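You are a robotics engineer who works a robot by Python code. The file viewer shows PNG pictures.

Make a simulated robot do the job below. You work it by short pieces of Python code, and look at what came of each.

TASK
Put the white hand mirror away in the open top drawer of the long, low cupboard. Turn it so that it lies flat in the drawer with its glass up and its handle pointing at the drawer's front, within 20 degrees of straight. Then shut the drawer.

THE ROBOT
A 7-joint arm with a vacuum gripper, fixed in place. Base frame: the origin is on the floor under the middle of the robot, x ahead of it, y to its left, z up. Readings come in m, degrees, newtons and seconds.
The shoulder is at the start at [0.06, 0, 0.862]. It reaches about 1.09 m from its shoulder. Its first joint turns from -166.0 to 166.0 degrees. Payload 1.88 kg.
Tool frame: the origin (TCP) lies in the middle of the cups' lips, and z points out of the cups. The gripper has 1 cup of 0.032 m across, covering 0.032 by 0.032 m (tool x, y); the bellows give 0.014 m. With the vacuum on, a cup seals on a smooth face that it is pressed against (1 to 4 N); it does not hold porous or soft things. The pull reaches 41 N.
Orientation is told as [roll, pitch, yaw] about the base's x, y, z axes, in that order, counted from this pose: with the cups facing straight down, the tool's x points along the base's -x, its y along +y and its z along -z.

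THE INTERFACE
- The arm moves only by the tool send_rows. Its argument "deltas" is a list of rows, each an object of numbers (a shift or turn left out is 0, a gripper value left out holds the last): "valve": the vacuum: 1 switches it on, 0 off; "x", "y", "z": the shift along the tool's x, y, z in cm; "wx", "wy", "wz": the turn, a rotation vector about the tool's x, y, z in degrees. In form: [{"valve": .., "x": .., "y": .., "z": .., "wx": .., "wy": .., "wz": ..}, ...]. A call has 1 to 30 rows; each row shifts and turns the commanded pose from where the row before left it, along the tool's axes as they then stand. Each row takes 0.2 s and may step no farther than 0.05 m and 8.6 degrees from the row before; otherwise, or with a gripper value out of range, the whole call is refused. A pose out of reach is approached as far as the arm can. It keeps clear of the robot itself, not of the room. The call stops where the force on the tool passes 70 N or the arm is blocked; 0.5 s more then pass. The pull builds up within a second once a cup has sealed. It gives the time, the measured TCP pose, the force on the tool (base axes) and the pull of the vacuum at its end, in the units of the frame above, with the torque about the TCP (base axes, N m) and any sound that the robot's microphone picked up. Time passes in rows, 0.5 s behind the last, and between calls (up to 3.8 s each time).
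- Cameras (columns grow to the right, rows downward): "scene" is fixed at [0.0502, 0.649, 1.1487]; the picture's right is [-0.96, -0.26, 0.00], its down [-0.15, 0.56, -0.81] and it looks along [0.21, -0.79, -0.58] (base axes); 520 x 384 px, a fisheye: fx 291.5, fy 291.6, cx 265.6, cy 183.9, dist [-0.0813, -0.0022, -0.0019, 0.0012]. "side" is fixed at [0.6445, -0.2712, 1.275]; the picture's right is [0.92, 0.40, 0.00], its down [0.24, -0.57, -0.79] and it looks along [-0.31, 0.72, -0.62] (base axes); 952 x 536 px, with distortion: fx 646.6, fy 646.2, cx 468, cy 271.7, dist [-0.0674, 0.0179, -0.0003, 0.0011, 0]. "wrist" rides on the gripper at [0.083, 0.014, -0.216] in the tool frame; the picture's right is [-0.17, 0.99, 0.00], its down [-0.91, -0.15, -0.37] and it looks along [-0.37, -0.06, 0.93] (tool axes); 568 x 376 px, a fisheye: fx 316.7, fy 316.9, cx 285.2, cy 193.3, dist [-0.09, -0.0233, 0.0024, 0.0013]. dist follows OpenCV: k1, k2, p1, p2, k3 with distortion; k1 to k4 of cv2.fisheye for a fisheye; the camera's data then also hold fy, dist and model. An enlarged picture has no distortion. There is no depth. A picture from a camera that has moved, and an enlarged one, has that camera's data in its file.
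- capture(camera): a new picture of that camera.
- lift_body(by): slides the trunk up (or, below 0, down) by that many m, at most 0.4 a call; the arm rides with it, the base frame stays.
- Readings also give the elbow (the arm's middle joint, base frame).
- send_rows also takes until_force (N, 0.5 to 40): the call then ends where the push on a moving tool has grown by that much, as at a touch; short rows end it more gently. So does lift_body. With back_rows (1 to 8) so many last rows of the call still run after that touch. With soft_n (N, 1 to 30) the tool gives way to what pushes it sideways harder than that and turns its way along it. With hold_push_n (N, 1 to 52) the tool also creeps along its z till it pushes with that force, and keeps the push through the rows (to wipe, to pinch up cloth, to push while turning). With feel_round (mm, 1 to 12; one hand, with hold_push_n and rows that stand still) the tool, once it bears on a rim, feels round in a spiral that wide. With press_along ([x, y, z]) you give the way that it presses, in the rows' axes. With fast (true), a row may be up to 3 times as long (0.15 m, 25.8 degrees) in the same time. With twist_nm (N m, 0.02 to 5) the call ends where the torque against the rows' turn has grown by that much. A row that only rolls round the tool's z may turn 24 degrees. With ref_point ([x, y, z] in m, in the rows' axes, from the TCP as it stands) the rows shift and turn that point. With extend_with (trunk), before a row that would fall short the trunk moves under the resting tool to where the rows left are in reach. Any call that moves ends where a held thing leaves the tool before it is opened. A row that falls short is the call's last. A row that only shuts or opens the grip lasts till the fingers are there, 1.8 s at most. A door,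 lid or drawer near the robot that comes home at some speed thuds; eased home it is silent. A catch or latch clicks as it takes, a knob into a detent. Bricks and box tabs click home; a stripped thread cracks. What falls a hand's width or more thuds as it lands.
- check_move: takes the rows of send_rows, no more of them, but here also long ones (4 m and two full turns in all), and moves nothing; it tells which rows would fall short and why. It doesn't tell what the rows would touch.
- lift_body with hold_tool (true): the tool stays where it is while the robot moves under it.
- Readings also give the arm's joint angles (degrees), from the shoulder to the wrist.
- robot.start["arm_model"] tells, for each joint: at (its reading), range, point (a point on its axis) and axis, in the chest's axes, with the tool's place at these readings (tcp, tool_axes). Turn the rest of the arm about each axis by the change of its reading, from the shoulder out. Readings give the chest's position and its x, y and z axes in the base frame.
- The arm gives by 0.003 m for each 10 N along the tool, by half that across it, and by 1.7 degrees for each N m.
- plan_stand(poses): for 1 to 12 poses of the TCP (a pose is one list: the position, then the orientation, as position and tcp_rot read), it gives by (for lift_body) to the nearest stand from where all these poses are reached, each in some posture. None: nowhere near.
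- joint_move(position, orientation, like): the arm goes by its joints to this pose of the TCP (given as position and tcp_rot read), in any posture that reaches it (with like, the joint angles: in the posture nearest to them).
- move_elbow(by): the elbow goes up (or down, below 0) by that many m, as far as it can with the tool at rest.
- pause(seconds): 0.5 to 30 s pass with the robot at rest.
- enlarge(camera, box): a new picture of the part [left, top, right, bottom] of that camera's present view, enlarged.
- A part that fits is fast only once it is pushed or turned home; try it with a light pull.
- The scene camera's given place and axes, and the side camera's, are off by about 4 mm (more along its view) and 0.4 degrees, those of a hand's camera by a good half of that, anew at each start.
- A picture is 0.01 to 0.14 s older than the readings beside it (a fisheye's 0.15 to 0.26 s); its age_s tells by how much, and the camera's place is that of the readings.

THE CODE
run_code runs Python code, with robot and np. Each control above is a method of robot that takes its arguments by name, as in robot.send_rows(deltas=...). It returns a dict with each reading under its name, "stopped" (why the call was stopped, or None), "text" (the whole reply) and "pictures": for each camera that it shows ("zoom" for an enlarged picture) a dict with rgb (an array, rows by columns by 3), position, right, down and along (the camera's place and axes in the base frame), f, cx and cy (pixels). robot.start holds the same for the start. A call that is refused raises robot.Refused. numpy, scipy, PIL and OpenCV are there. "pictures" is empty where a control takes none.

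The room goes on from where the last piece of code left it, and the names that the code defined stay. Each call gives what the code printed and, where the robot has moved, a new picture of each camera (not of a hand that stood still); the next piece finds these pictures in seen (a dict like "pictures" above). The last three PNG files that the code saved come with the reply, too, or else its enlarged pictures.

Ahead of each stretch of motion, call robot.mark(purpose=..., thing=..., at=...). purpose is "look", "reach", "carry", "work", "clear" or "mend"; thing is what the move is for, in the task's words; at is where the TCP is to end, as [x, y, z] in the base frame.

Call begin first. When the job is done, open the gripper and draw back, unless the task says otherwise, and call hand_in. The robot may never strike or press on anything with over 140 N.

Request:
begin()

```text
The code runs in /workdir/runs/start0.
clock: 0.0
position: [0.0007, 0.4942, 0.8299]
tcp_rot: [0.0, 0.0, -0.1]
contact_force: [0.0, 0.6, -0.2]
torque: [-0.02, -0.02, 0.02]
pull: 0.1
joint angles: [-96.7, 2.5, 20.6, 86.5, -24.1, 83.6, 72.7]
elbow: [0.0453, 0.1213, 1.2258]
trunk travel left (down, up): [-0.305, 0.285]
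chest position: [-0.0018, 0.0002, 0.8603]
chest axes: [[1.0, 0.0, 0.0005], [0.0, 1.0, -0.0011], [-0.0005, 0.0011, 1.0]]
at 0 s; pictures: scene, wrist, side
```

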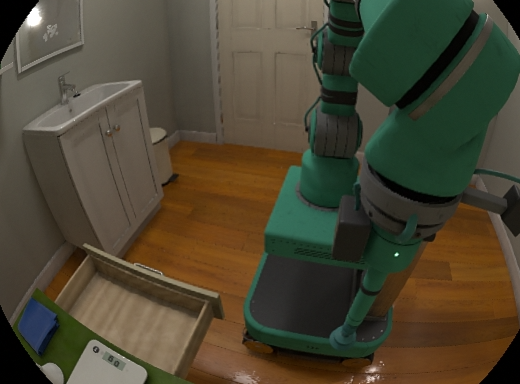

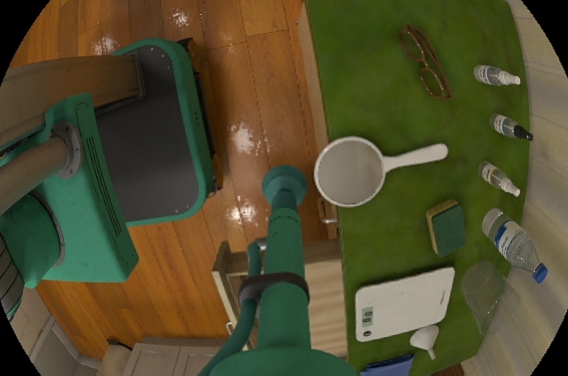

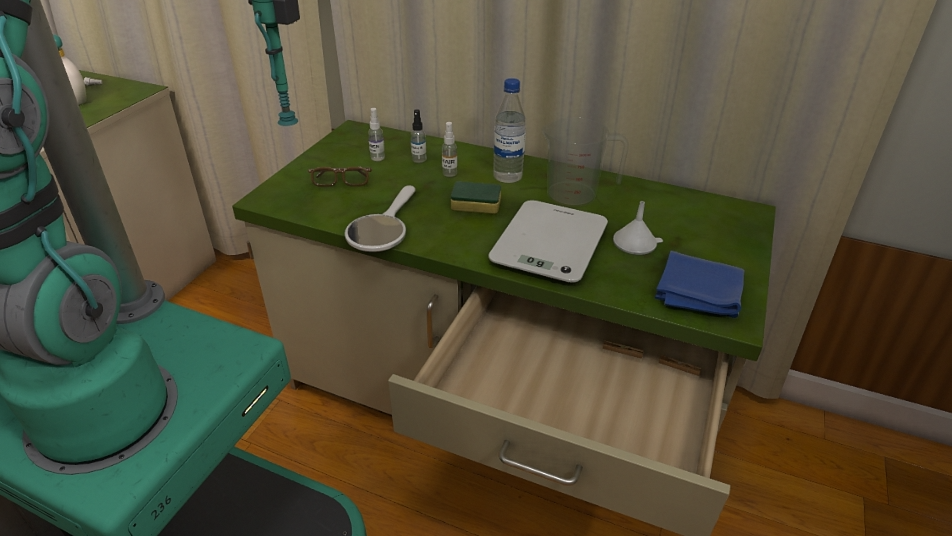

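```python
import cv2, json
from PIL import Image
print(robot.start.keys())
for k,v in robot.start.items():
    if k not in('pictures','text'): print(k,v)
for k,v in robot.start['pictures'].items():
    print(k,{a:b for a,b in v.items() if a!='rgb'})
z1=robot.enlarge(camera='side',box=[320,165,460,270])
z2=robot.enlarge(camera='side',box=[370,260,780,536])
z3=robot.enlarge(camera='wrist',box=[295,110,465,225])
for z in (z1,z2,z3):
    print({a:b for a,b in z['pictures']['zoom'].items() if a!='rgb'}, z['pictures']['zoom']['rgb'].shape)
```

```text
dict_keys(['stopped', 'text', 'clock', 'position', 'tcp_rot', 'contact_force', 'torque', 'pull', 'joint angles', 'elbow', 'trunk travel left (down, up)', 'chest position', 'chest axes', 'pictures', 'arm_model'])
stopped None
clock 0.0
position [0.0007, 0.4942, 0.8299]
tcp_rot [0.0, 0.0, -0.1]
contact_force [0.0, 0.6, -0.2]
torque [-0.02, -0.02, 0.02]
pull 0.1
joint angles [-96.7, 2.5, 20.6, 86.5, -24.1, 83.6, 72.7]
elbow [0.0453, 0.1213, 1.2258]
trunk travel left (down, up) [-0.305, 0.285]
chest position [-0.0018, 0.0002, 0.8603]
chest axes [[1.0, 0.0, 0.0005], [0.0, 1.0, -0.0011], [-0.0005, 0.0011, 1.0]]
arm_model {'at': [-96.74, 2.48, 20.56, 86.48, -24.08, 83.57, 72.67], 'range': [[-164.0, 164.0], [-84.0, 118.0], [-26.0, 95.0], [2.0, 147.0], [-164.0, 164.0], [-164.0, 164.0], [-172.0, 172.0]], 'point': [[0.0604, -0.0008, -0.1725], [0.0604, -0.001, 0.0006], [0.0595, 0.0073, 0.1986], [0.0463, 0.1203, 0.3658], [0.0312, 0.248, 0.3623], [0.0023, 0.4915, 0.2757], [0.0023, 0.4916, 0.2057]], 'axis': [[-0.0005, 0.0011, -1.0], [-0.9931, -0.1174, 0.0004], [-0.9931, -0.1174, 0.0004], [-0.9931, -0.1174, 0.0004], [-0.1108, 0.9364, -0.333], [-0.8269, 0.2587, -0.4993], [-0.0006, 0.0012, -1.0]], 'slides': [False, False, False, False, False, False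, False], 'tcp': [0.0021, 0.4919, -0.0303], 'tool_axes': [[-1.0, 0.0002, 0.0006], [0.0002, 1.0, 0.0012], [-0.0006, 0.0012, -1.0]]}
scene {'position': array([0.0502, 0.649 , 1.1487]), 'right': array([-0.9647, -0.2633,  0.    ]), 'down': array([-0.1528,  0.5598, -0.8144]), 'along': array([ 0.2144, -0.7857, -0.5803]), 'f': 291.5, 'cx': 265.6, 'cy': 183.9, 'fy': 291.6, 'dist': array([-0.0813, -0.0022, -0.0019,  0.0012]), 'model': 'fisheye', 'age_s': 0.236}
wrist {'position': array([-0.0824,  0.5082,  1.0438]), 'right': array([ 1.661e-01,  9.861e-01, -4.000e-04]), 'down': array([ 0.9141, -0.1538,  0.3753]), 'along': array([ 0.37  , -0.0626, -0.9269]), 'f': 316.7, 'cx': 285.2, 'cy': 193.3, 'fy': 316.9, 'dist': array([-0.09  , -0.0233,  0.0024,  0.0013]), 'model': 'fisheye', 'age_s': 0.245}
side {'position': array([ 0.6445, -0.2712,  1.275 ]), 'right': array([0.9177, 0.3973, 0.    ]), 'down': array([ 0.2446, -0.5651, -0.7879]), 'along': array([-0.313 ,  0.7231, -0.6158]), 'f': 646.6, 'cx': 468.0, 'cy': 271.7, 'fy': 646.2, 'dist': array([-0.0674,  0.0179, -0.0003,  0.0011,  0.    ]), 'model': 'radial', 'age_s': 0.065}
{'position': array([ 0.6445, -0.2712,  1.275 ]), 'right': array([0.9177, 0.3973, 0.    ]), 'down': array([ 0.2446, -0.5651, -0.7879]), 'along': array([-0.313 ,  0.7231, -0.6158]), 'f': 3285.4, 'cx': 874.5, 'cy': 545.2, 'age_s': 0.065} (537, 952, 3)
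{'position': array([ 0.6445, -0.2712,  1.275 ]), 'right': array([0.9177, 0.3973, 0.    ]), 'down': array([ 0.2446, -0.5651, -0.7879]), 'along': array([-0.313 ,  0.7231, -0.6158]), 'f': 1226.6, 'cx': 267.2, 'cy': 22.3, 'age_s': 0.065} (537, 952, 3)
{'position': array([-0.0824,  0.5082,  1.0438]), 'right': array([ 1.661e-01,  9.861e-01, -4.000e-04]), 'down': array([ 0.9141, -0.1538,  0.3753]), 'along': array([ 0.37  , -0.0626, -0.9269]), 'f': 855.8, 'cx': -26.7, 'cy': 371.0, 'age_s': 0.245} (568, 568, 3)
at 0 s; pictures: 002_zoom.png, 003_zoom.png, 004_zoom.png
```

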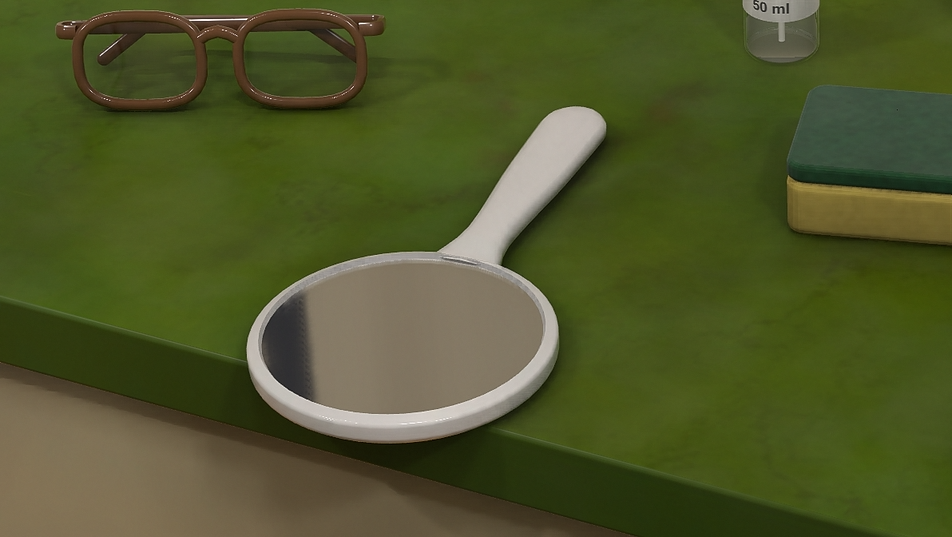

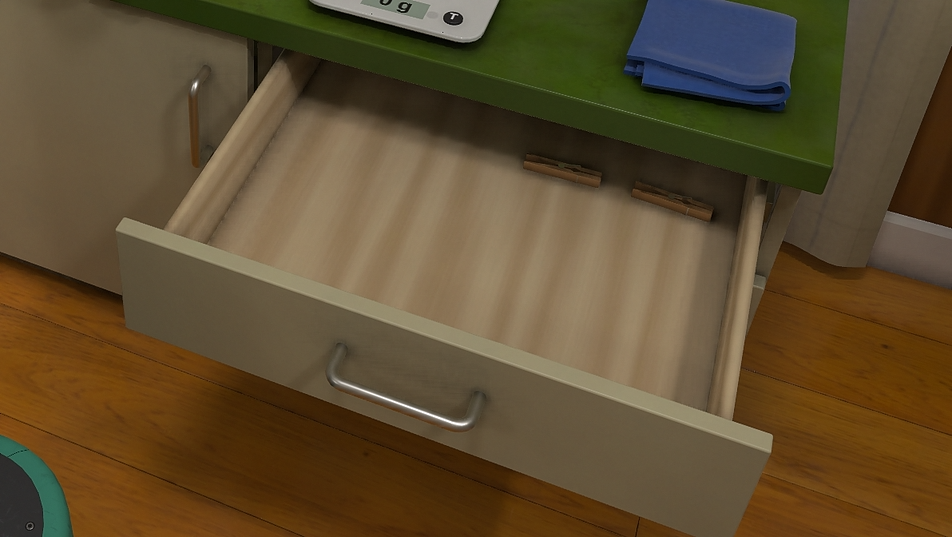

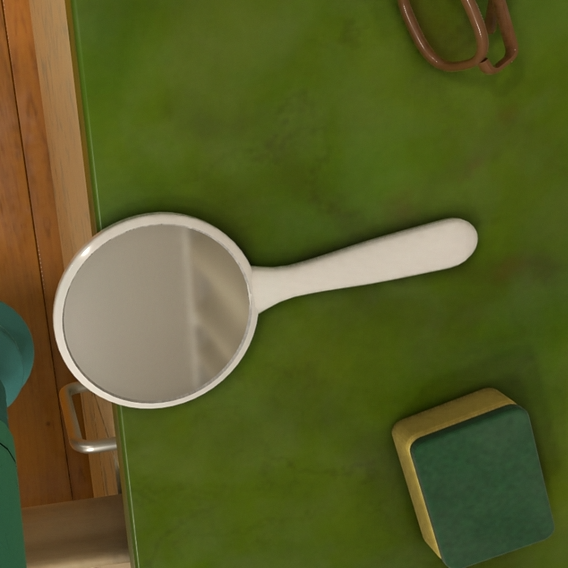

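```python
def ray(c,uv):
    uv=np.array(uv,float).reshape(-1,1,2)
    K=np.array([[c['f'],0,c['cx']],[0,c.get('fy',c['f']),c['cy']],[0,0,1]])
    m=c.get('model')
    if m=='fisheye': p=cv2.fisheye.undistortPoints(uv,K,np.array(c['dist'],float))
    elif m: p=cv2.undistortPoints(uv,K,np.array(c['dist'],float))
    else: p=cv2.undistortPoints(uv,K,None)
    p=p.reshape(-1,2)
    d=p[:,:1]*np.array(c['right'])+p[:,1:]*np.array(c['down'])+np.array(c['along'])
    d/=np.linalg.norm(d,axis=1,keepdims=True)
    return np.array(c['position'],float),d.squeeze()
def atz(c,uv,z):
    o,d=ray(c,uv)
    return o+d*((z-o[2])/d[...,2])[...,None]
def tri(*obs):
    A=np.zeros((3,3));b=np.zeros(3);R=[]
    for c,uv in obs:
        o,d=ray(c,uv);M=np.eye(3)-np.outer(d,d);A+=M;b+=M@o;R.append((M,o))
    p=np.linalg.solve(A,b)
    return p.round(4),[round(float(np.linalg.norm(M@(p-o))),4) for M,o in R]
def proj(c,P):
    P=np.array(P,float).reshape(-1,3)-c['position']
    Q=np.stack([P@c['right'],P@c['down'],P@c['along']],1).reshape(-1,1,3)
    K=np.array([[c['f'],0,c['cx']],[0,c.get('fy',c['f']),c['cy']],[0,0,1]])
    m=c.get('model');z=np.zeros(3)
    if m=='fisheye': p,_=cv2.fisheye.projectPoints(Q,z,z,K,np.array(c['dist'],float))
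    elif m: p,_=cv2.projectPoints(Q,z,z,K,np.array(c['dist'],float))
    else: p,_=cv2.projectPoints(Q,z,z,K,None)
    return p.reshape(-1,2)
np.set_printoptions(precision=4,suppress=True)
S0=robot.start['pictures']
Z1,Z2,Z3=[z['pictures']['zoom'] for z in (z1,z2,z3)]
print('glass centre',tri((Z1,(403,334)),(Z3,(156,313))))
print('tip',tri((Z1,(583,109)),(Z3,(477,236))))
print('neck',tri((Z1,(468,254)),(Z3,(257,289))))
Z4=robot.enlarge(camera='wrist',box=[200,220,370,376])['pictures']['zoom']
Z5=robot.enlarge(camera='scene',box=[40,230,240,384])['pictures']['zoom']
Z6=robot.enlarge(camera='side',box=[220,100,500,300])['pictures']['zoom']
```

```text
glass centre (array([0.083 , 0.5846, 0.586 ]), [0.0004, 0.0004])
tip (array([0.0679, 0.7601, 0.5845]), [0.0006, 0.0006])
neck (array([0.0786, 0.6415, 0.586 ]), [0.0008, 0.0008])
at 0 s; pictures: 005_zoom.png, 006_zoom.png, 007_zoom.png
```

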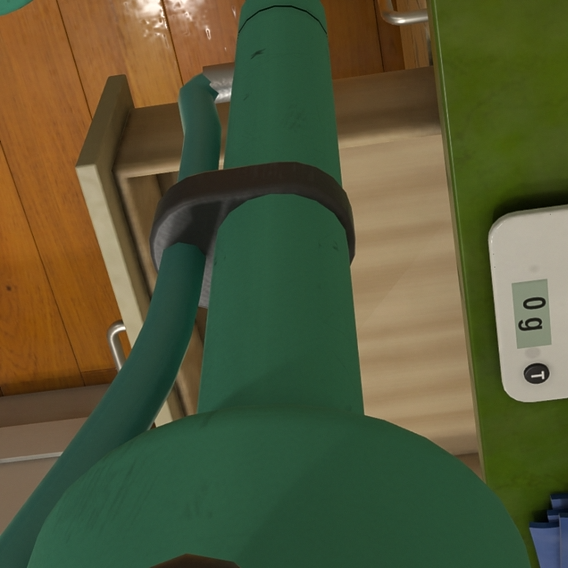

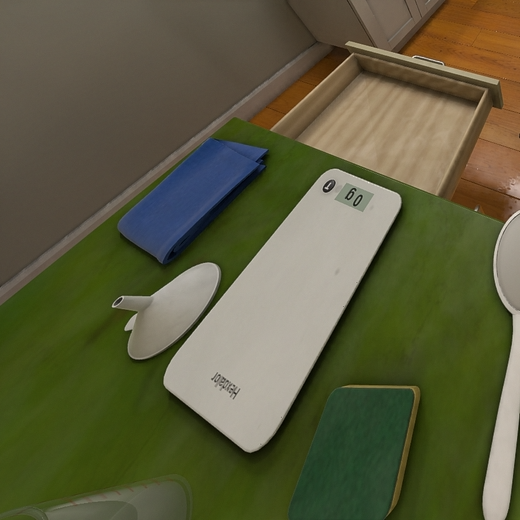

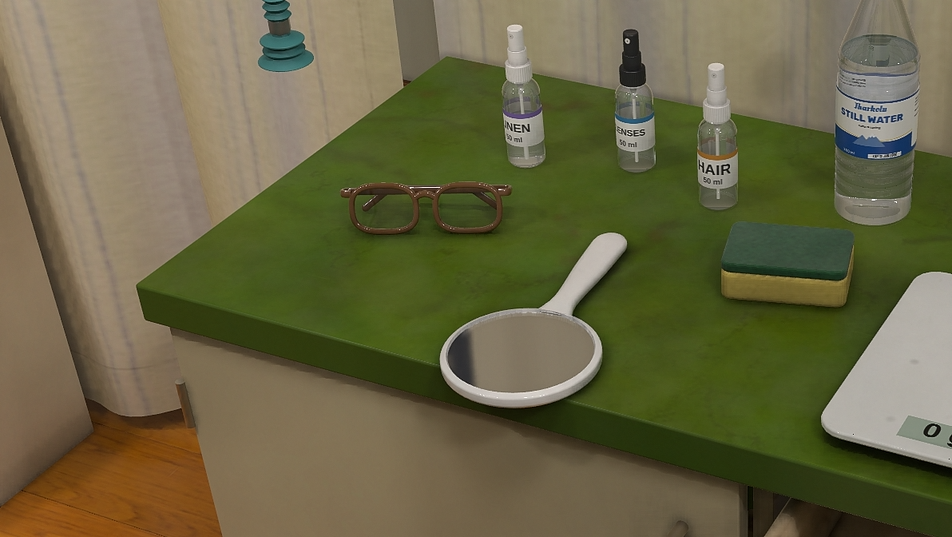

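```python
Z7=robot.enlarge(camera='scene',box=[75,238,228,335])['pictures']['zoom']
Z8=robot.enlarge(camera='scene',box=[170,280,230,340])['pictures']['zoom']
Z9=robot.enlarge(camera='scene',box=[70,235,170,305])['pictures']['zoom']
print('front left top outer',tri((Z2,(117,230)),(Z4,(76,166))))
print('front left top inner',tri((Z2,(126,218)),(Z4,(97,164))))
print('front left bottom outer',tri((Z2,(126,327)),(Z4,(109,76))))
print('T button',tri((Z2,(453,18)),(Z4,(536,374)),(Z5,(329,186))))
print('cup',tri((Z6,(286,62)),(S0['wrist'],(284,186))), proj(Z6,robot.start['position']))
for z in (.57,.575,.58):
    print(z,'edge side',atz(Z6,[(138,286),(440,367),(600,412),(940,508)],z),atz(Z2,[(500,82),(833,167)],z))
    print('edge wrist',atz(Z3,[(76,0),(100,220),(123,420),(137,560)],z),atz(Z4,[(437,10),(484,400)],z))
```

```text
front left top outer (array([0.2657, 0.2989, 0.5364]), [0.0005, 0.0005])
front left top inner (array([0.2663, 0.3138, 0.5362]), [0.0, 0.0])
front left bottom outer (array([0.2648, 0.2989, 0.4136]), [0.0002, 0.0002])
T button (array([0.4507, 0.6013, 0.5942]), [0.0005, 0.0027, 0.0027])
cup (array([-0.0025,  0.4941,  0.83  ]), [0.0004, 0.0004]) [[290.1247  63.2192]]
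0.57 edge side [[-0.2451  0.565   0.57  ]
 [ 0.0267  0.564   0.57  ]
 [ 0.158   0.5613  0.57  ]
 [ 0.4087  0.5558  0.57  ]] [[0.5077 0.5597 0.57  ]
 [0.7829 0.5641 0.57  ]]
edge wrist [[-0.0852  0.5614  0.57  ]
 [ 0.0289  0.5609  0.57  ]
 [ 0.1538  0.5611  0.57  ]
 [ 0.2564  0.5599  0.57  ]] [[0.1667 0.5614 0.57  ]
 [0.5021 0.5635 0.57  ]]
0.575 edge side [[-0.2388  0.5591  0.575 ]
 [ 0.0311  0.558   0.575 ]
 [ 0.1615  0.5554  0.575 ]
 [ 0.4104  0.5499  0.575 ]] [[0.5087 0.5538 0.575 ]
 [0.7819 0.5581 0.575 ]]
edge wrist [[-0.0851  0.5609  0.575 ]
 [ 0.0277  0.5604  0.575 ]
 [ 0.1513  0.5605  0.575 ]
 [ 0.2529  0.5593  0.575 ]] [[0.164  0.5608 0.575 ]
 [0.496  0.5629 0.575 ]]
0.58 edge side [[-0.2325  0.5532  0.58  ]
 [ 0.0355  0.5521  0.58  ]
 [ 0.1649  0.5495  0.58  ]
 [ 0.4121  0.5441  0.58  ]] [[0.5097 0.548  0.58  ]
 [0.781  0.5522 0.58  ]]
edge wrist [[-0.0851  0.5603  0.58  ]
 [ 0.0265  0.5598  0.58  ]
 [ 0.1488  0.56    0.58  ]
 [ 0.2493  0.5588  0.58  ]] [[0.1614 0.5603 0.58  ]
 [0.4898 0.5623 0.58  ]]
at 0 s; pictures: 008_zoom.png, 009_zoom.png, 010_zoom.png
```

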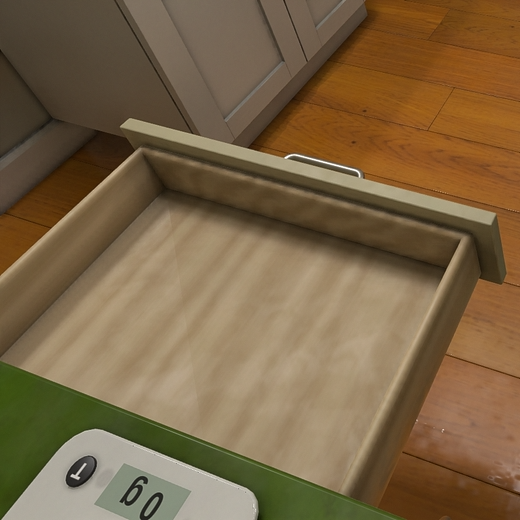

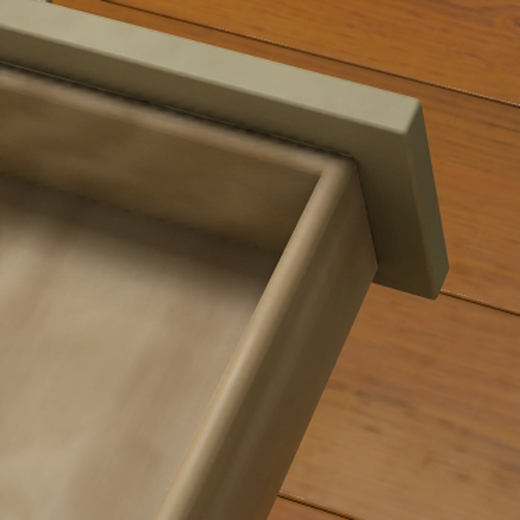

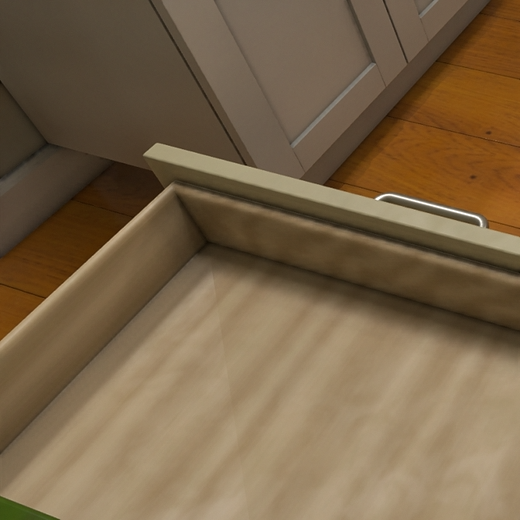

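```python
print('FL top outer',tri((Z2,(117,230)),(Z4,(76,166)),(Z8,(419,99))))
print('FL top inner',tri((Z2,(126,218)),(Z4,(97,164)),(Z8,(406,133))))
print('FL bot outer',tri((Z2,(126,327)),(Z4,(109,76)),(Z8,(449,266))))
print('FR top outer',tri((Z2,(771,453)),(Z9,(157,143))))
print('FR top inner',tri((Z2,(772,435)),(Z9,(144,155))))
print('handle L',tri((Z2,(331,379)),(Z9,(484,220))), tri((Z2,(331,379)),(Z4,(112,330))))
print('handle R',tri((Z2,(466,426)),(Z9,(383,196))))
def aty(c,uv,y):
    o,d=ray(c,uv); return o+d*((y-o[1])/d[...,1])[...,None]
def atx(c,uv,x):
    o,d=ray(c,uv); return o+d*((x-o[0])/d[...,0])[...,None]
for y in (.322,.328,.334):
    print(y,'inner corner R top, floor',aty(Z9,[(176,189),(209,243)],y),'L top',aty(Z8,(324,171),y),'floor line',aty(Z7,[(300,231),(440,268)],y))
for z in (.43,.44,.45):
    print(z,'floor left line',atz(Z2,[(208,242),(295,106)],z),'right',atz(Z2,[(707,405),(737,240)],z),'pegs',atz(Z2,[(524,168),(600,187),(633,196),(711,221)],z))
print('door',aty(Z2,[(247,45),(247,95)],.58))
# mirror outline
zz=.584
print('wrist',atz(Z3,[(54,315),(157,212),(150,408),(258,310),(477,237),(455,218),(460,264)],zz))
print('side',atz(Z1,[(247,352),(559,328),(390,430),(420,252),(585,108)],zz))
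```

```text
FL top outer (array([0.2652, 0.3003, 0.5349]), [0.0002, 0.0021, 0.0021])
FL top inner (array([0.2653, 0.3151, 0.5348]), [0.0002, 0.0022, 0.0022])
FL bot outer (array([0.2643, 0.3004, 0.4117]), [0.0006, 0.0023, 0.0024])
FR top outer (array([0.7687, 0.3007, 0.5322]), [0.0007, 0.0007])
FR top inner (array([0.7677, 0.3149, 0.5327]), [0.0008, 0.0008])
handle L (array([0.4642, 0.2687, 0.4883]), [0.0006, 0.0006]) (array([0.4646, 0.2668, 0.4911]), [0.0004, 0.0004])
handle R (array([0.5689, 0.2702, 0.4871]), [0.0002, 0.0002])
0.322 inner corner R top, floor [[0.7391 0.322  0.5039]
 [0.7441 0.322  0.4217]] L top [0.3004 0.322  0.5001] floor line [[0.5396 0.322  0.4105]
 [0.3408 0.322  0.4181]]
0.328 inner corner R top, floor [[0.7265 0.328  0.5157]
 [0.7314 0.328  0.4351]] L top [0.2958 0.328  0.512 ] floor line [[0.5306 0.328  0.424 ]
 [0.3354 0.328  0.4315]]
0.334 inner corner R top, floor [[0.7138 0.334  0.5275]
 [0.7187 0.334  0.4484]] L top [0.2912 0.334  0.5239] floor line [[0.5216 0.334  0.4376]
 [0.3301 0.334  0.4449]]
0.43 floor left line [[0.2945 0.4016 0.43  ]
 [0.2968 0.6041 0.43  ]] right [[0.7351 0.4047 0.43  ]
 [0.7361 0.5954 0.43  ]] pegs [[0.5351 0.6093 0.43  ]
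 [0.608  0.6129 0.43  ]
 [0.6391 0.6135 0.43  ]
 [0.7112 0.61   0.43  ]]
0.44 floor left line [[0.2987 0.3937 0.44  ]
 [0.3009 0.5937 0.44  ]] right [[0.734  0.3967 0.44  ]
 [0.735  0.5852 0.44  ]] pegs [[0.5364 0.5988 0.44  ]
 [0.6084 0.6025 0.44  ]
 [0.6391 0.603  0.44  ]
 [0.7104 0.5996 0.44  ]]
0.45 floor left line [[0.3028 0.3857 0.45  ]
 [0.305  0.5833 0.45  ]] right [[0.7329 0.3887 0.45  ]
 [0.7339 0.5749 0.45  ]] pegs [[0.5377 0.5884 0.45  ]
 [0.6089 0.592  0.45  ]
 [0.6392 0.5926 0.45  ]
 [0.7096 0.5892 0.45  ]]
door [[0.2544 0.58   0.5151]
 [0.2537 0.58   0.4494]]
wrist [[0.0751 0.5277 0.584 ]
 [0.0264 0.5902 0.584 ]
 [0.1417 0.576  0.584 ]
 [0.0912 0.6415 0.584 ]
 [0.069  0.7609 0.584 ]
 [0.0564 0.7487 0.584 ]
 [0.0829 0.7525 0.584 ]]
side [[0.0346 0.5545 0.584 ]
 [0.133  0.6142 0.584 ]
 [0.1077 0.5328 0.584 ]
 [0.0595 0.6391 0.584 ]
 [0.0678 0.7611 0.584 ]]
at 0 s; pictures: none, as the robot has not moved
```

```python
Za=robot.enlarge(camera='side',box=[220,0,340,135])['pictures']['zoom']
Zb=robot.enlarge(camera='scene',box=[300,150,520,370])['pictures']['zoom']
Zc=robot.enlarge(camera='side',box=[660,320,790,450])['pictures']['zoom']
p=np.array(robot.start['position'])
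for h in (0,.05,.1,.13,.15,.2): print(h,proj(Za,p+[0,0,h]),proj(Zb,p+[0,0,h]))
print('sink cab floor',atz(S0['scene'],[(115,262),(160,207)],0))
print('lower drawer',atz(Z2,[(765,289),(766,278)],.408))
```

```text
0 [[518.1656 487.5268]] [[108.0096 177.3678]]
0.05 [[496.892  372.0801]] [[115.259  158.1294]]
0.1 [[474.2642 249.2853]] [[124.2761 134.1998]]
0.13 [[459.9828 171.7837]] [[130.825  116.8203]]
0.15 [[450.1489 118.4176]] [[135.7972 103.6251]]
0.2 [[424.3943 -21.3459]] [[151.0336  63.1909]]
sink cab floor [[ 1.0826  0.0314  0.    ]
 [ 1.0641 -0.4794  0.    ]]
lower drawer [[0.7686 0.5676 0.408 ]
 [0.7681 0.5811 0.408 ]]
at 0 s; pictures: 011_zoom.png, 012_zoom.png, 013_zoom.png
```

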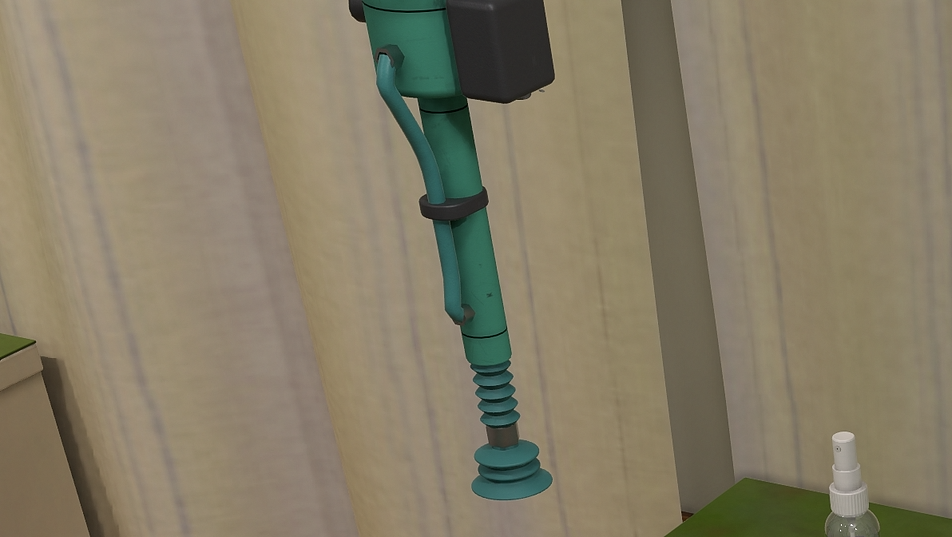

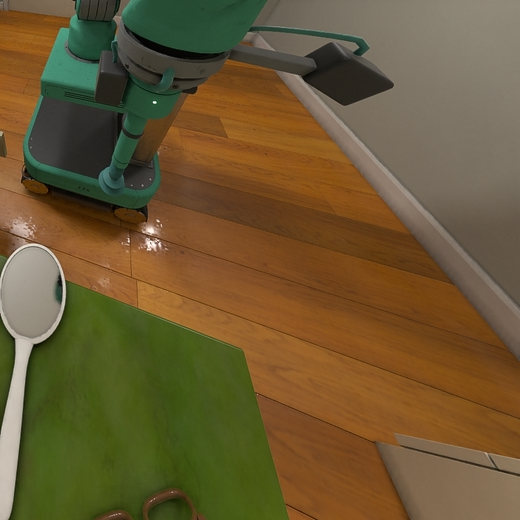

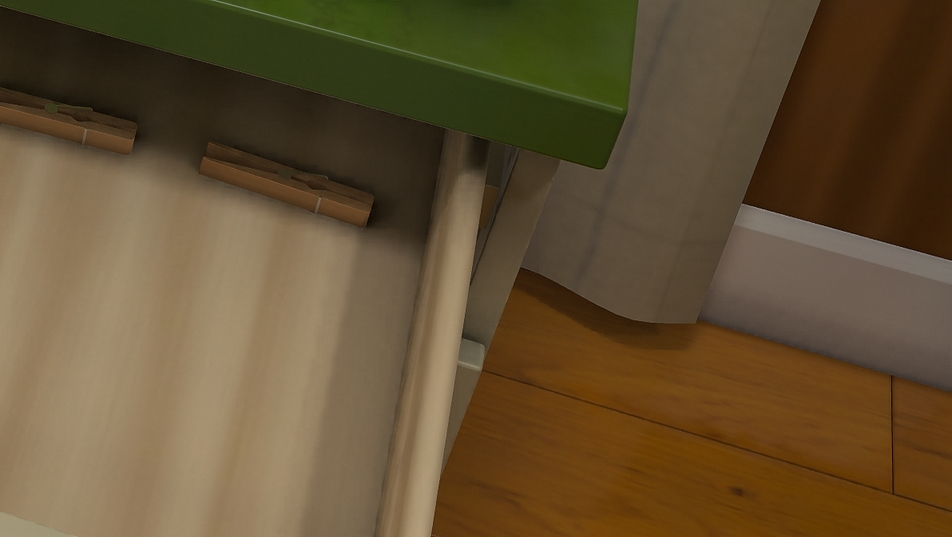

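```python
from scipy.spatial.transform import Rotation as Rot, Slerp
from scipy.interpolate import PchipInterpolator
AM=robot.start['arm_model']
R0=np.diag([-1.,1,-1])
def Rof(rpy): return Rot.from_euler('xyz',rpy,degrees=True).as_matrix()@R0
def rpyof(R): return Rot.from_matrix(R@R0.T).as_euler('xyz',degrees=True)
def fk(q,chest=np.array(robot.start['chest position'])):
    R=np.eye(3);t=np.zeros(3);pts=[]
    for i in range(7):
        p=np.array(AM['point'][i]);a=np.array(AM['axis'][i]);a=a/np.linalg.norm(a)
        pts.append(R@p+t+chest)
        Ri=Rot.from_rotvec(a*np.radians(q[i]-AM['at'][i])).as_matrix()
        t=t+R@(p-Ri@p);R=R@Ri
    return R@np.array(AM['tcp'])+t+chest, R@np.array(AM['tool_axes']).T, np.array(pts)
def ik(q,p,R):
    q=np.array(q,float)
    for it in range(30):
        p0,Rq,_=fk(q)
        e=np.r_[p-p0,Rot.from_matrix(R@Rq.T).as_rotvec()]
        if np.linalg.norm(e)<1e-4: break
        J=np.zeros((6,7))
        for i in range(7):
            d=q.copy();d[i]+=.01;p1,R1,_=fk(d)
            J[:,i]=np.r_[p1-p0,Rot.from_matrix(R1@Rq.T).as_rotvec()]/.01
        q+=np.clip(np.linalg.pinv(J)@e,-10,10)
    return q
def rows_from(cur,poses,valve=None):
    p=np.array(cur['position'],float);R=Rof(cur['tcp_rot']);rows=[]
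    for P,Q in poses:
        d=R.T@(np.array(P)-p)*100;w=Rot.from_matrix(R.T@Q).as_rotvec(degrees=True)
        r=dict(zip(('x','y','z','wx','wy','wz'),map(float,np.r_[d,w])))
        if valve is not None:r['valve']=valve
        rows.append(r);p=np.array(P);R=Q
    return rows
def Ryt(yaw,tilt=0): return Rot.from_euler('x',tilt,degrees=True).as_matrix()@Rof([0,0,yaw])
def path(keys,ns):
    # keys: x,y,z,yaw,tilt ; ns: row index of each key
    f=PchipInterpolator(ns,np.array(keys,float))
    return [(f(i)[:3],Ryt(*f(i)[3:])) for i in range(ns[0]+1,ns[-1]+1)]
def stats(rows):
    print(len(rows),'rows; max step',max(np.linalg.norm([r.get(k,0) for k in 'xyz']) for r in rows),max(np.linalg.norm([r.get(k,0) for k in ('wx','wy','wz')]) for r in rows))
for y0 in (0,-30,-60):
    print('pick yaw',y0)
    keys=[[0.0007,.4942,.83,0,0],[.081,.606,.586,y0,0],[.081,.59,.66,y0,0],[.44,.46,.63,y0+100,0],[.44,.5,.44,y0+175,0],[.44,.46,.59,y0+175,10],[.43,.28,.59,y0+175,60],[.42,.26,.48,y0+175,85],[.42,.57,.48,y0+175,85]]
    q=robot.start['joint angles']
    for i,(P,Q) in enumerate(path(keys,list(range(0,90,10)))):
        q=ik(q,P,Q)
        if i%10==9: print(P,q.round(0),fk(q)[2][[3,5]].round(2).tolist())
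print(robot.plan_stand(poses=[[.081,.606,.586,0,0,0],[.44,.5,.44,0,0,175],[.42,.26,.48,*map(float,rpyof(Ryt(175,85)))],[.42,.57,.48,*map(float,rpyof(Ryt(175,85)))]])['text'])
print('platform',tri((S0['side'],(283,343)),(S0['wrist'],(138,259))),tri((S0['side'],(283,343)),(S0['scene'],(265,232))))
```

```text
pick yaw 0
[0.081 0.606 0.586] [-88.  30.  29.  71. -16.  59.  72.] [[0.07, 0.29, 1.1], [0.08, 0.61, 0.89]]
[0.081 0.59  0.66 ] [-88.  23.  26.  75. -18.  66.  70.] [[0.07, 0.25, 1.15], [0.08, 0.59, 0.97]]
[0.44 0.46 0.63] [-50.  28.  21.  78. -17.  62. -66.] [[0.23, 0.21, 1.14], [0.44, 0.46, 0.94]]
[0.44 0.5  0.44] [ -53.   50.   23.   67.  -12.   47. -134.] [[0.27, 0.28, 1.01], [0.44, 0.5, 0.75]]
[0.44 0.46 0.59] [ -47.   25.   25.   85.   -0.   44. -148.] [[0.24, 0.19, 1.14], [0.44, 0.41, 0.89]]
[0.43 0.28 0.59] [  -2.   -2.   74.   87.   60.   72. -260.] [[0.25, 0.01, 1.08], [0.43, 0.02, 0.74]]
[0.42 0.26 0.48] [   7.   39.   80.   53.   50.  104. -291.] [[0.34, -0.03, 0.88], [0.42, -0.04, 0.51]]
[0.42 0.57 0.48] [ -36.   49.   70.   46.   97.   90. -278.] [[0.3, 0.18, 0.86], [0.42, 0.27, 0.51]]
pick yaw -30
[0.081 0.606 0.586] [-88.  29.  30.  71. -16.  59. 102.] [[0.07, 0.29, 1.1], [0.08, 0.61, 0.89]]
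[0.081 0.59  0.66 ] [-88.  22.  27.  74. -18.  66. 100.] [[0.07, 0.25, 1.14], [0.08, 0.59, 0.97]]
[0.44 0.46 0.63] [-50.  28.  22.  77. -17.  62. -36.] [[0.23, 0.21, 1.13], [0.44, 0.46, 0.94]]
[0.44 0.5  0.44] [ -53.   49.   23.   67.  -12.   47. -105.] [[0.27, 0.28, 1.01], [0.44, 0.5, 0.75]]
[0.44 0.46 0.59] [ -47.   25.   26.   85.   -0.   44. -118.] [[0.24, 0.19, 1.14], [0.44, 0.41, 0.89]]
[0.43 0.28 0.59] [  -2.   -3.   75.   86.   60.   72. -230.] [[0.25, 0.01, 1.08], [0.43, 0.02, 0.74]]
[0.42 0.26 0.48] [   7.   39.   81.   53.   50.  104. -260.] [[0.33, -0.03, 0.88], [0.42, -0.04, 0.51]]
[0.42 0.57 0.48] [ -36.   48.   70.   45.   97.   90. -248.] [[0.3, 0.18, 0.86], [0.42, 0.27, 0.51]]
pick yaw -60
[0.081 0.606 0.586] [-88.  29.  31.  70. -16.  60. 132.] [[0.07, 0.28, 1.1], [0.08, 0.61, 0.89]]
[0.081 0.59  0.66 ] [-88.  22.  28.  73. -18.  67. 130.] [[0.07, 0.25, 1.14], [0.08, 0.59, 0.97]]
[0.44 0.46 0.63] [-50.  27.  23.  77. -17.  62.  -6.] [[0.23, 0.21, 1.13], [0.44, 0.46, 0.94]]
[0.44 0.5  0.44] [-53.  49.  24.  66. -12.  47. -75.] [[0.27, 0.28, 1.01], [0.44, 0.5, 0.75]]
[0.44 0.46 0.59] [-47.  24.  27.  84.  -0.  44. -88.] [[0.24, 0.19, 1.14], [0.44, 0.41, 0.89]]
[0.43 0.28 0.59] [  -2.   -4.   76.   85.   60.   72. -199.] [[0.25, 0.01, 1.08], [0.43, 0.02, 0.74]]
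[0.42 0.26 0.48] [   7.   39.   82.   52.   50.  104. -230.] [[0.33, -0.03, 0.88], [0.42, -0.04, 0.51]]
[0.42 0.57 0.48] [ -36.   48.   71.   44.   97.   90. -218.] [[0.3, 0.18, 0.86], [0.42, 0.27, 0.51]]
by: 0.0
platform (array([0.153 , 0.2161, 0.6469]), [0.0001, 0.0001]) (array([0.1762, 0.1931, 0.6766]), [0.0001, 0.0001])
at 0 s; pictures: scene, wrist, side
```

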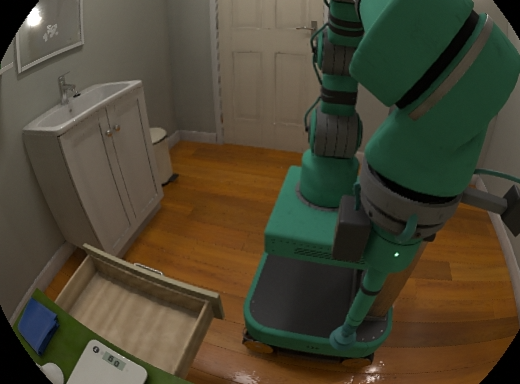

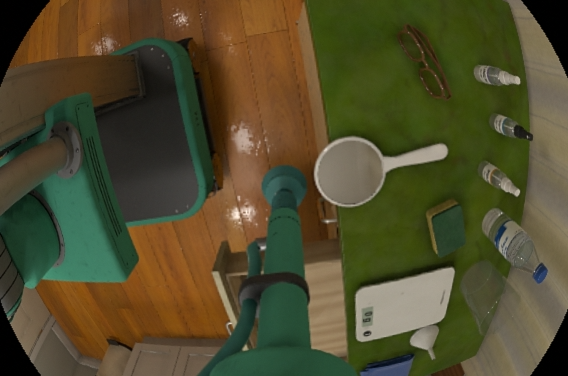

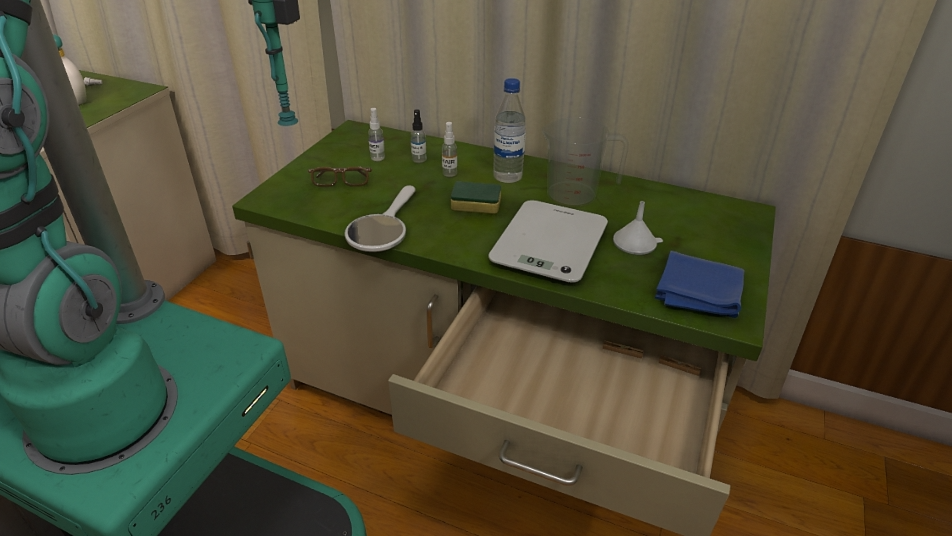

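```python
cur=robot.start
PICK=np.array([.0815,.6055,.585]);Y0=-75
keys=[[*cur['position'],-.1,0],[.072,.592,.675,-66,0],[*PICK[:2],.625,Y0,0],[*PICK[:2],.603,Y0,0]]
rows=rows_from(cur,path(keys,[0,9,12,14]),valve=0);stats(rows)
c=robot.check_move(deltas=rows);print(c['text'])
```

```text
14 rows; max step 2.570297948919585 10.213779877603706
every row is in reach
at 0 s; pictures: scene, wrist, side
```

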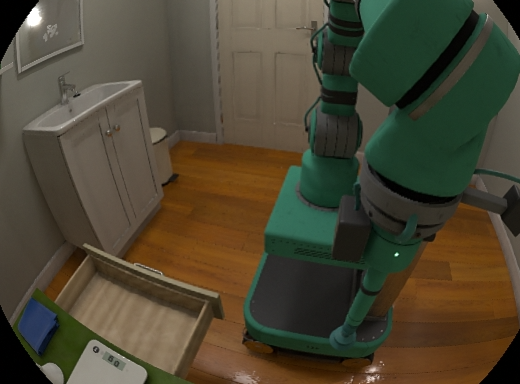

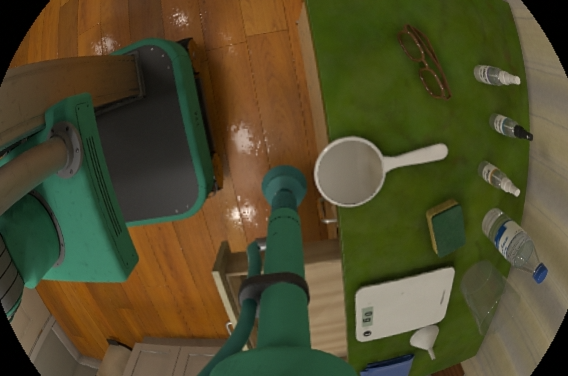

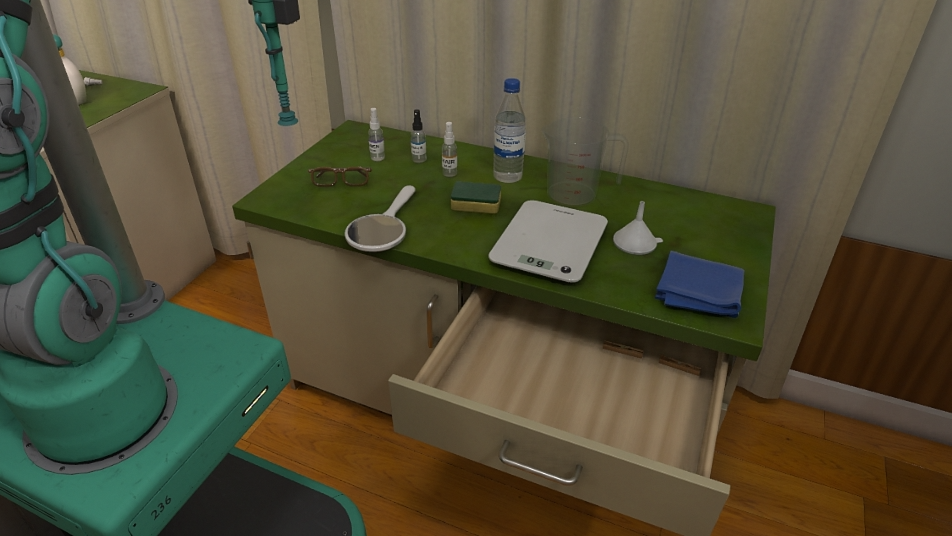

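```python
keys=[[*cur['position'],-.1,0],[.008,.505,.806,-11,0],[.072,.592,.675,-63,0],[*PICK[:2],.625,Y0,0],[*PICK[:2],.603,Y0,0]]
rows=rows_from(cur,path(keys,[0,2,9,12,14]),valve=0);stats(rows)
robot.mark(purpose='reach',thing='white hand mirror',at=PICK.tolist())
cur=robot.send_rows(deltas=rows);print(cur['text'])
Zd=robot.enlarge(camera='side',box=[320,165,460,270])['pictures']['zoom']
Ze=robot.enlarge(camera='wrist',box=[170,70,400,376])['pictures']['zoom']
```

```text
14 rows; max step 2.7727921262646094 8.345413674940334
clock: 3.8
position: [0.0842, 0.604, 0.6034]
tcp_rot: [0.0, 0.2, -74.8]
contact_force: [-0.1, -0.2, -0.1]
torque: [0.01, 0.01, -0.01]
pull: 0.0
joint angles: [-87.7, 26.1, 31.3, 70.4, -16.2, 60.9, 145.9]
elbow: [0.0681, 0.2745, 1.112]
joints allow a turn about the tool's z of: [20.0, -320.0]
trunk travel left (down, up): [-0.305, 0.285]
chest position: [-0.0017, 0.0005, 0.8603]
chest axes: [[1.0, 0.0, 0.0004], [0.0, 1.0, -0.0015], [-0.0004, 0.0015, 1.0]]
at 4 s; pictures: scene, wrist, side, 019_zoom.png, 020_zoom.png
```

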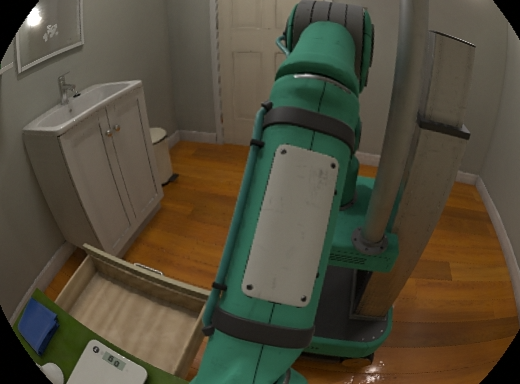

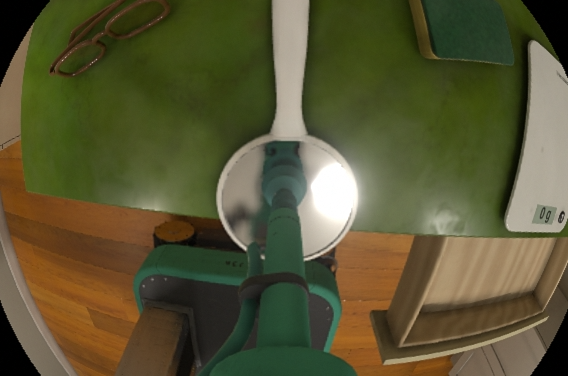

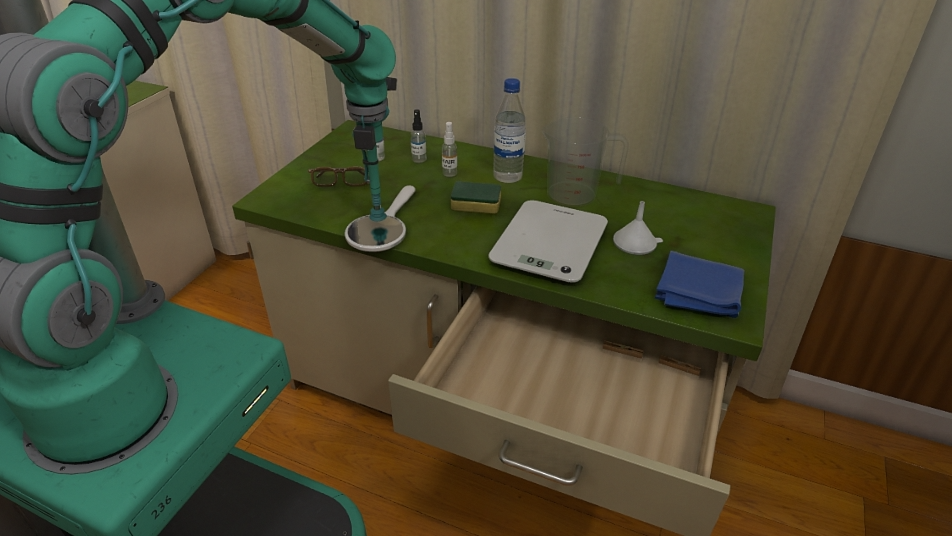

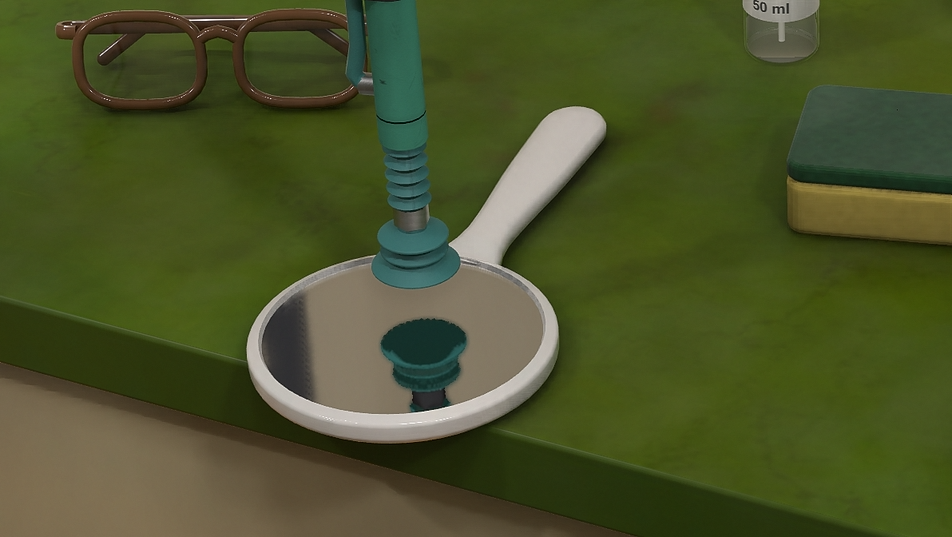

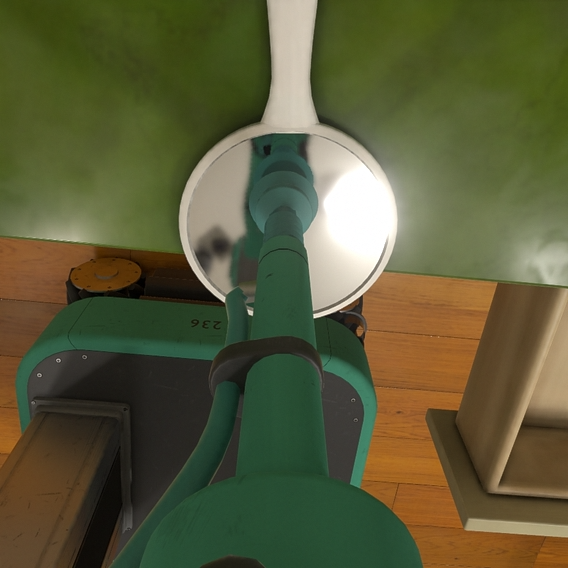

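```python
W1=seen['wrist']
rows=[dict(z=.5,valve=1)]*3+[dict(z=.3,valve=1)]*5
cur=robot.send_rows(deltas=rows,until_force=3.5);print(cur['text'])
Zd=robot.enlarge(camera='side',box=[320,165,460,270])['pictures']['zoom']
```

```text
clock: 5.4
position: [0.0827, 0.6043, 0.5867]
tcp_rot: [0.0, 0.1, -74.7]
contact_force: [0.3, 0.9, 0.0]
torque: [-0.04, -0.03, 0.04]
pull: 41.1
joint angles: [-87.8, 27.3, 32.0, 69.9, -15.8, 59.3, 146.6]
elbow: [0.0721, 0.2809, 1.103]
joints allow a turn about the tool's z of: [20.0, -320.0]
trunk travel left (down, up): [-0.305, 0.285]
chest position: [-0.0007, 0.0008, 0.8603]
chest axes: [[1.0, 0.0, 0.0006], [0.0, 1.0, -0.0003], [-0.0006, 0.0003, 1.0]]
stopped in row 6: the force on the tool changed by as much as was asked; the commanded pose now lies on the row's line, as far along as the tool got
at 5 s; pictures: scene, wrist, side, 023_zoom.png
```

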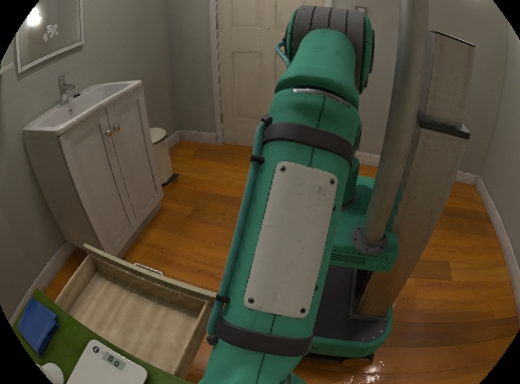

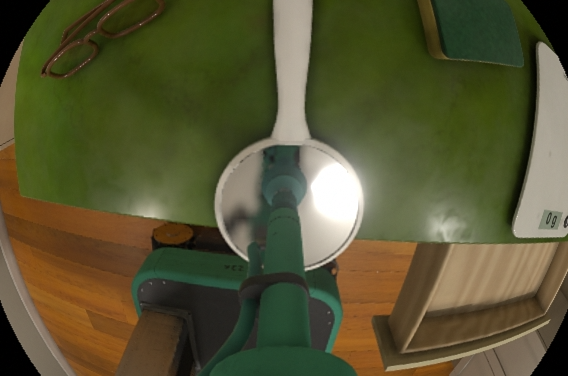

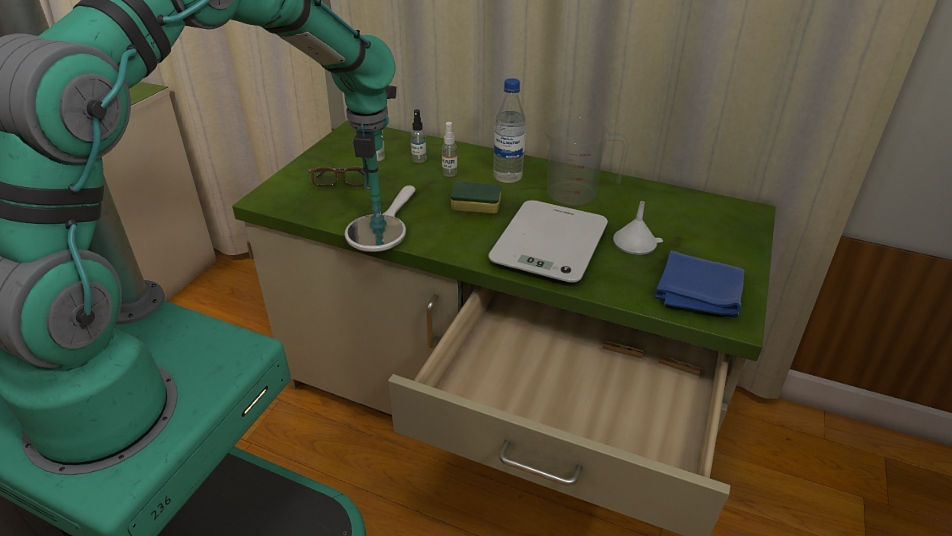

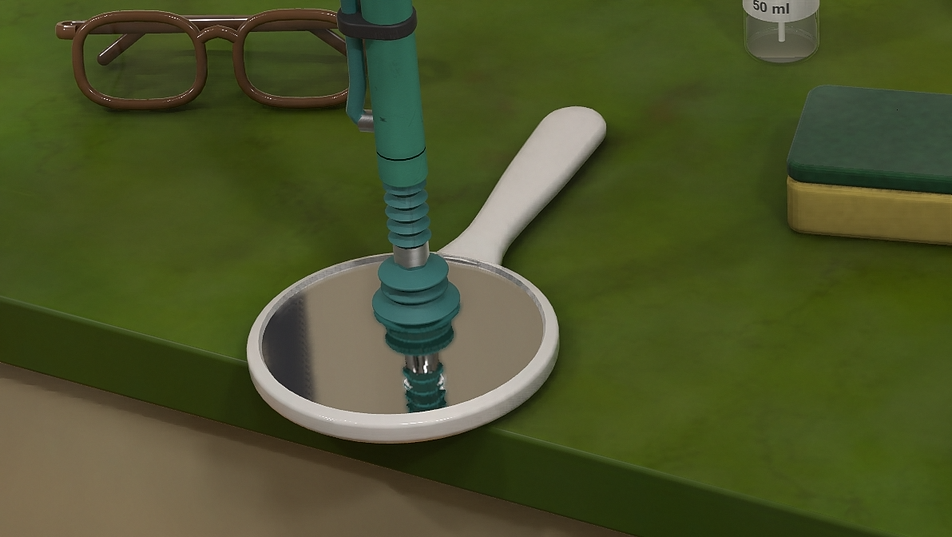

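```python
W2=seen['wrist']
print('edge',atz(W2,[(420,241),(500,243)],.573),'inner wall top',atz(W2,[(420,318),(480,308)],.512),'floor line',atz(W2,[(420,318),(480,308)],.43))
p=cur['position'];y=cur['tcp_rot'][2]
keys=[[*p,y,0],[p[0],p[1],.595,y,0],[p[0]+.003,p[1]-.002,.628,y+1,0],[.13,.575,.662,y+17,0],[.28,.50,.668,y+60,0],[.425,.468,.652,y+101,0],[.46,.465,.62,y+117,0]]
rows=rows_from(cur,path(keys,[0,1,3,6,12,18,22]),valve=1);stats(rows)
print(robot.check_move(deltas=rows)['text'])
robot.mark(purpose='carry',thing='white hand mirror',at=[.46,.507,.443])
cur=robot.send_rows(deltas=rows);print(cur['text'])
Zf=robot.enlarge(camera='side',box=[370,230,780,536])['pictures']['zoom']
```

```text
edge [[0.211  0.5615 0.573 ]
 [0.3256 0.5608 0.573 ]] inner wall top [[0.2975 0.3991 0.512 ]
 [0.4205 0.4035 0.512 ]] floor line [[0.3609 0.3174 0.43  ]
 [0.5187 0.3231 0.43  ]]
22 rows; max step 3.0520450183759817 7.541502447539861
every row is in reach
clock: 10.2
position: [0.4616, 0.4623, 0.6215]
tcp_rot: [-0.1, 0.1, 41.9]
contact_force: [-0.3, -0.2, -0.3]
torque: [-0.05, -0.01, 0.02]
pull: 40.2
joint angles: [-49.1, 29.3, 24.0, 72.8, -17.1, 63.2, -9.9]
elbow: [0.2437, 0.2126, 1.1209]
joints allow a turn about the tool's z of: [180.0, -160.0]
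trunk travel left (down, up): [-0.305, 0.285]
chest position: [-0.0006, 0.0009, 0.8604]
chest axes: [[1.0, 0.0, 0.0005], [0.0, 1.0, -0.0004], [-0.0005, 0.0004, 1.0]]
at 10 s; pictures: scene, wrist, side, 027_zoom.png
```

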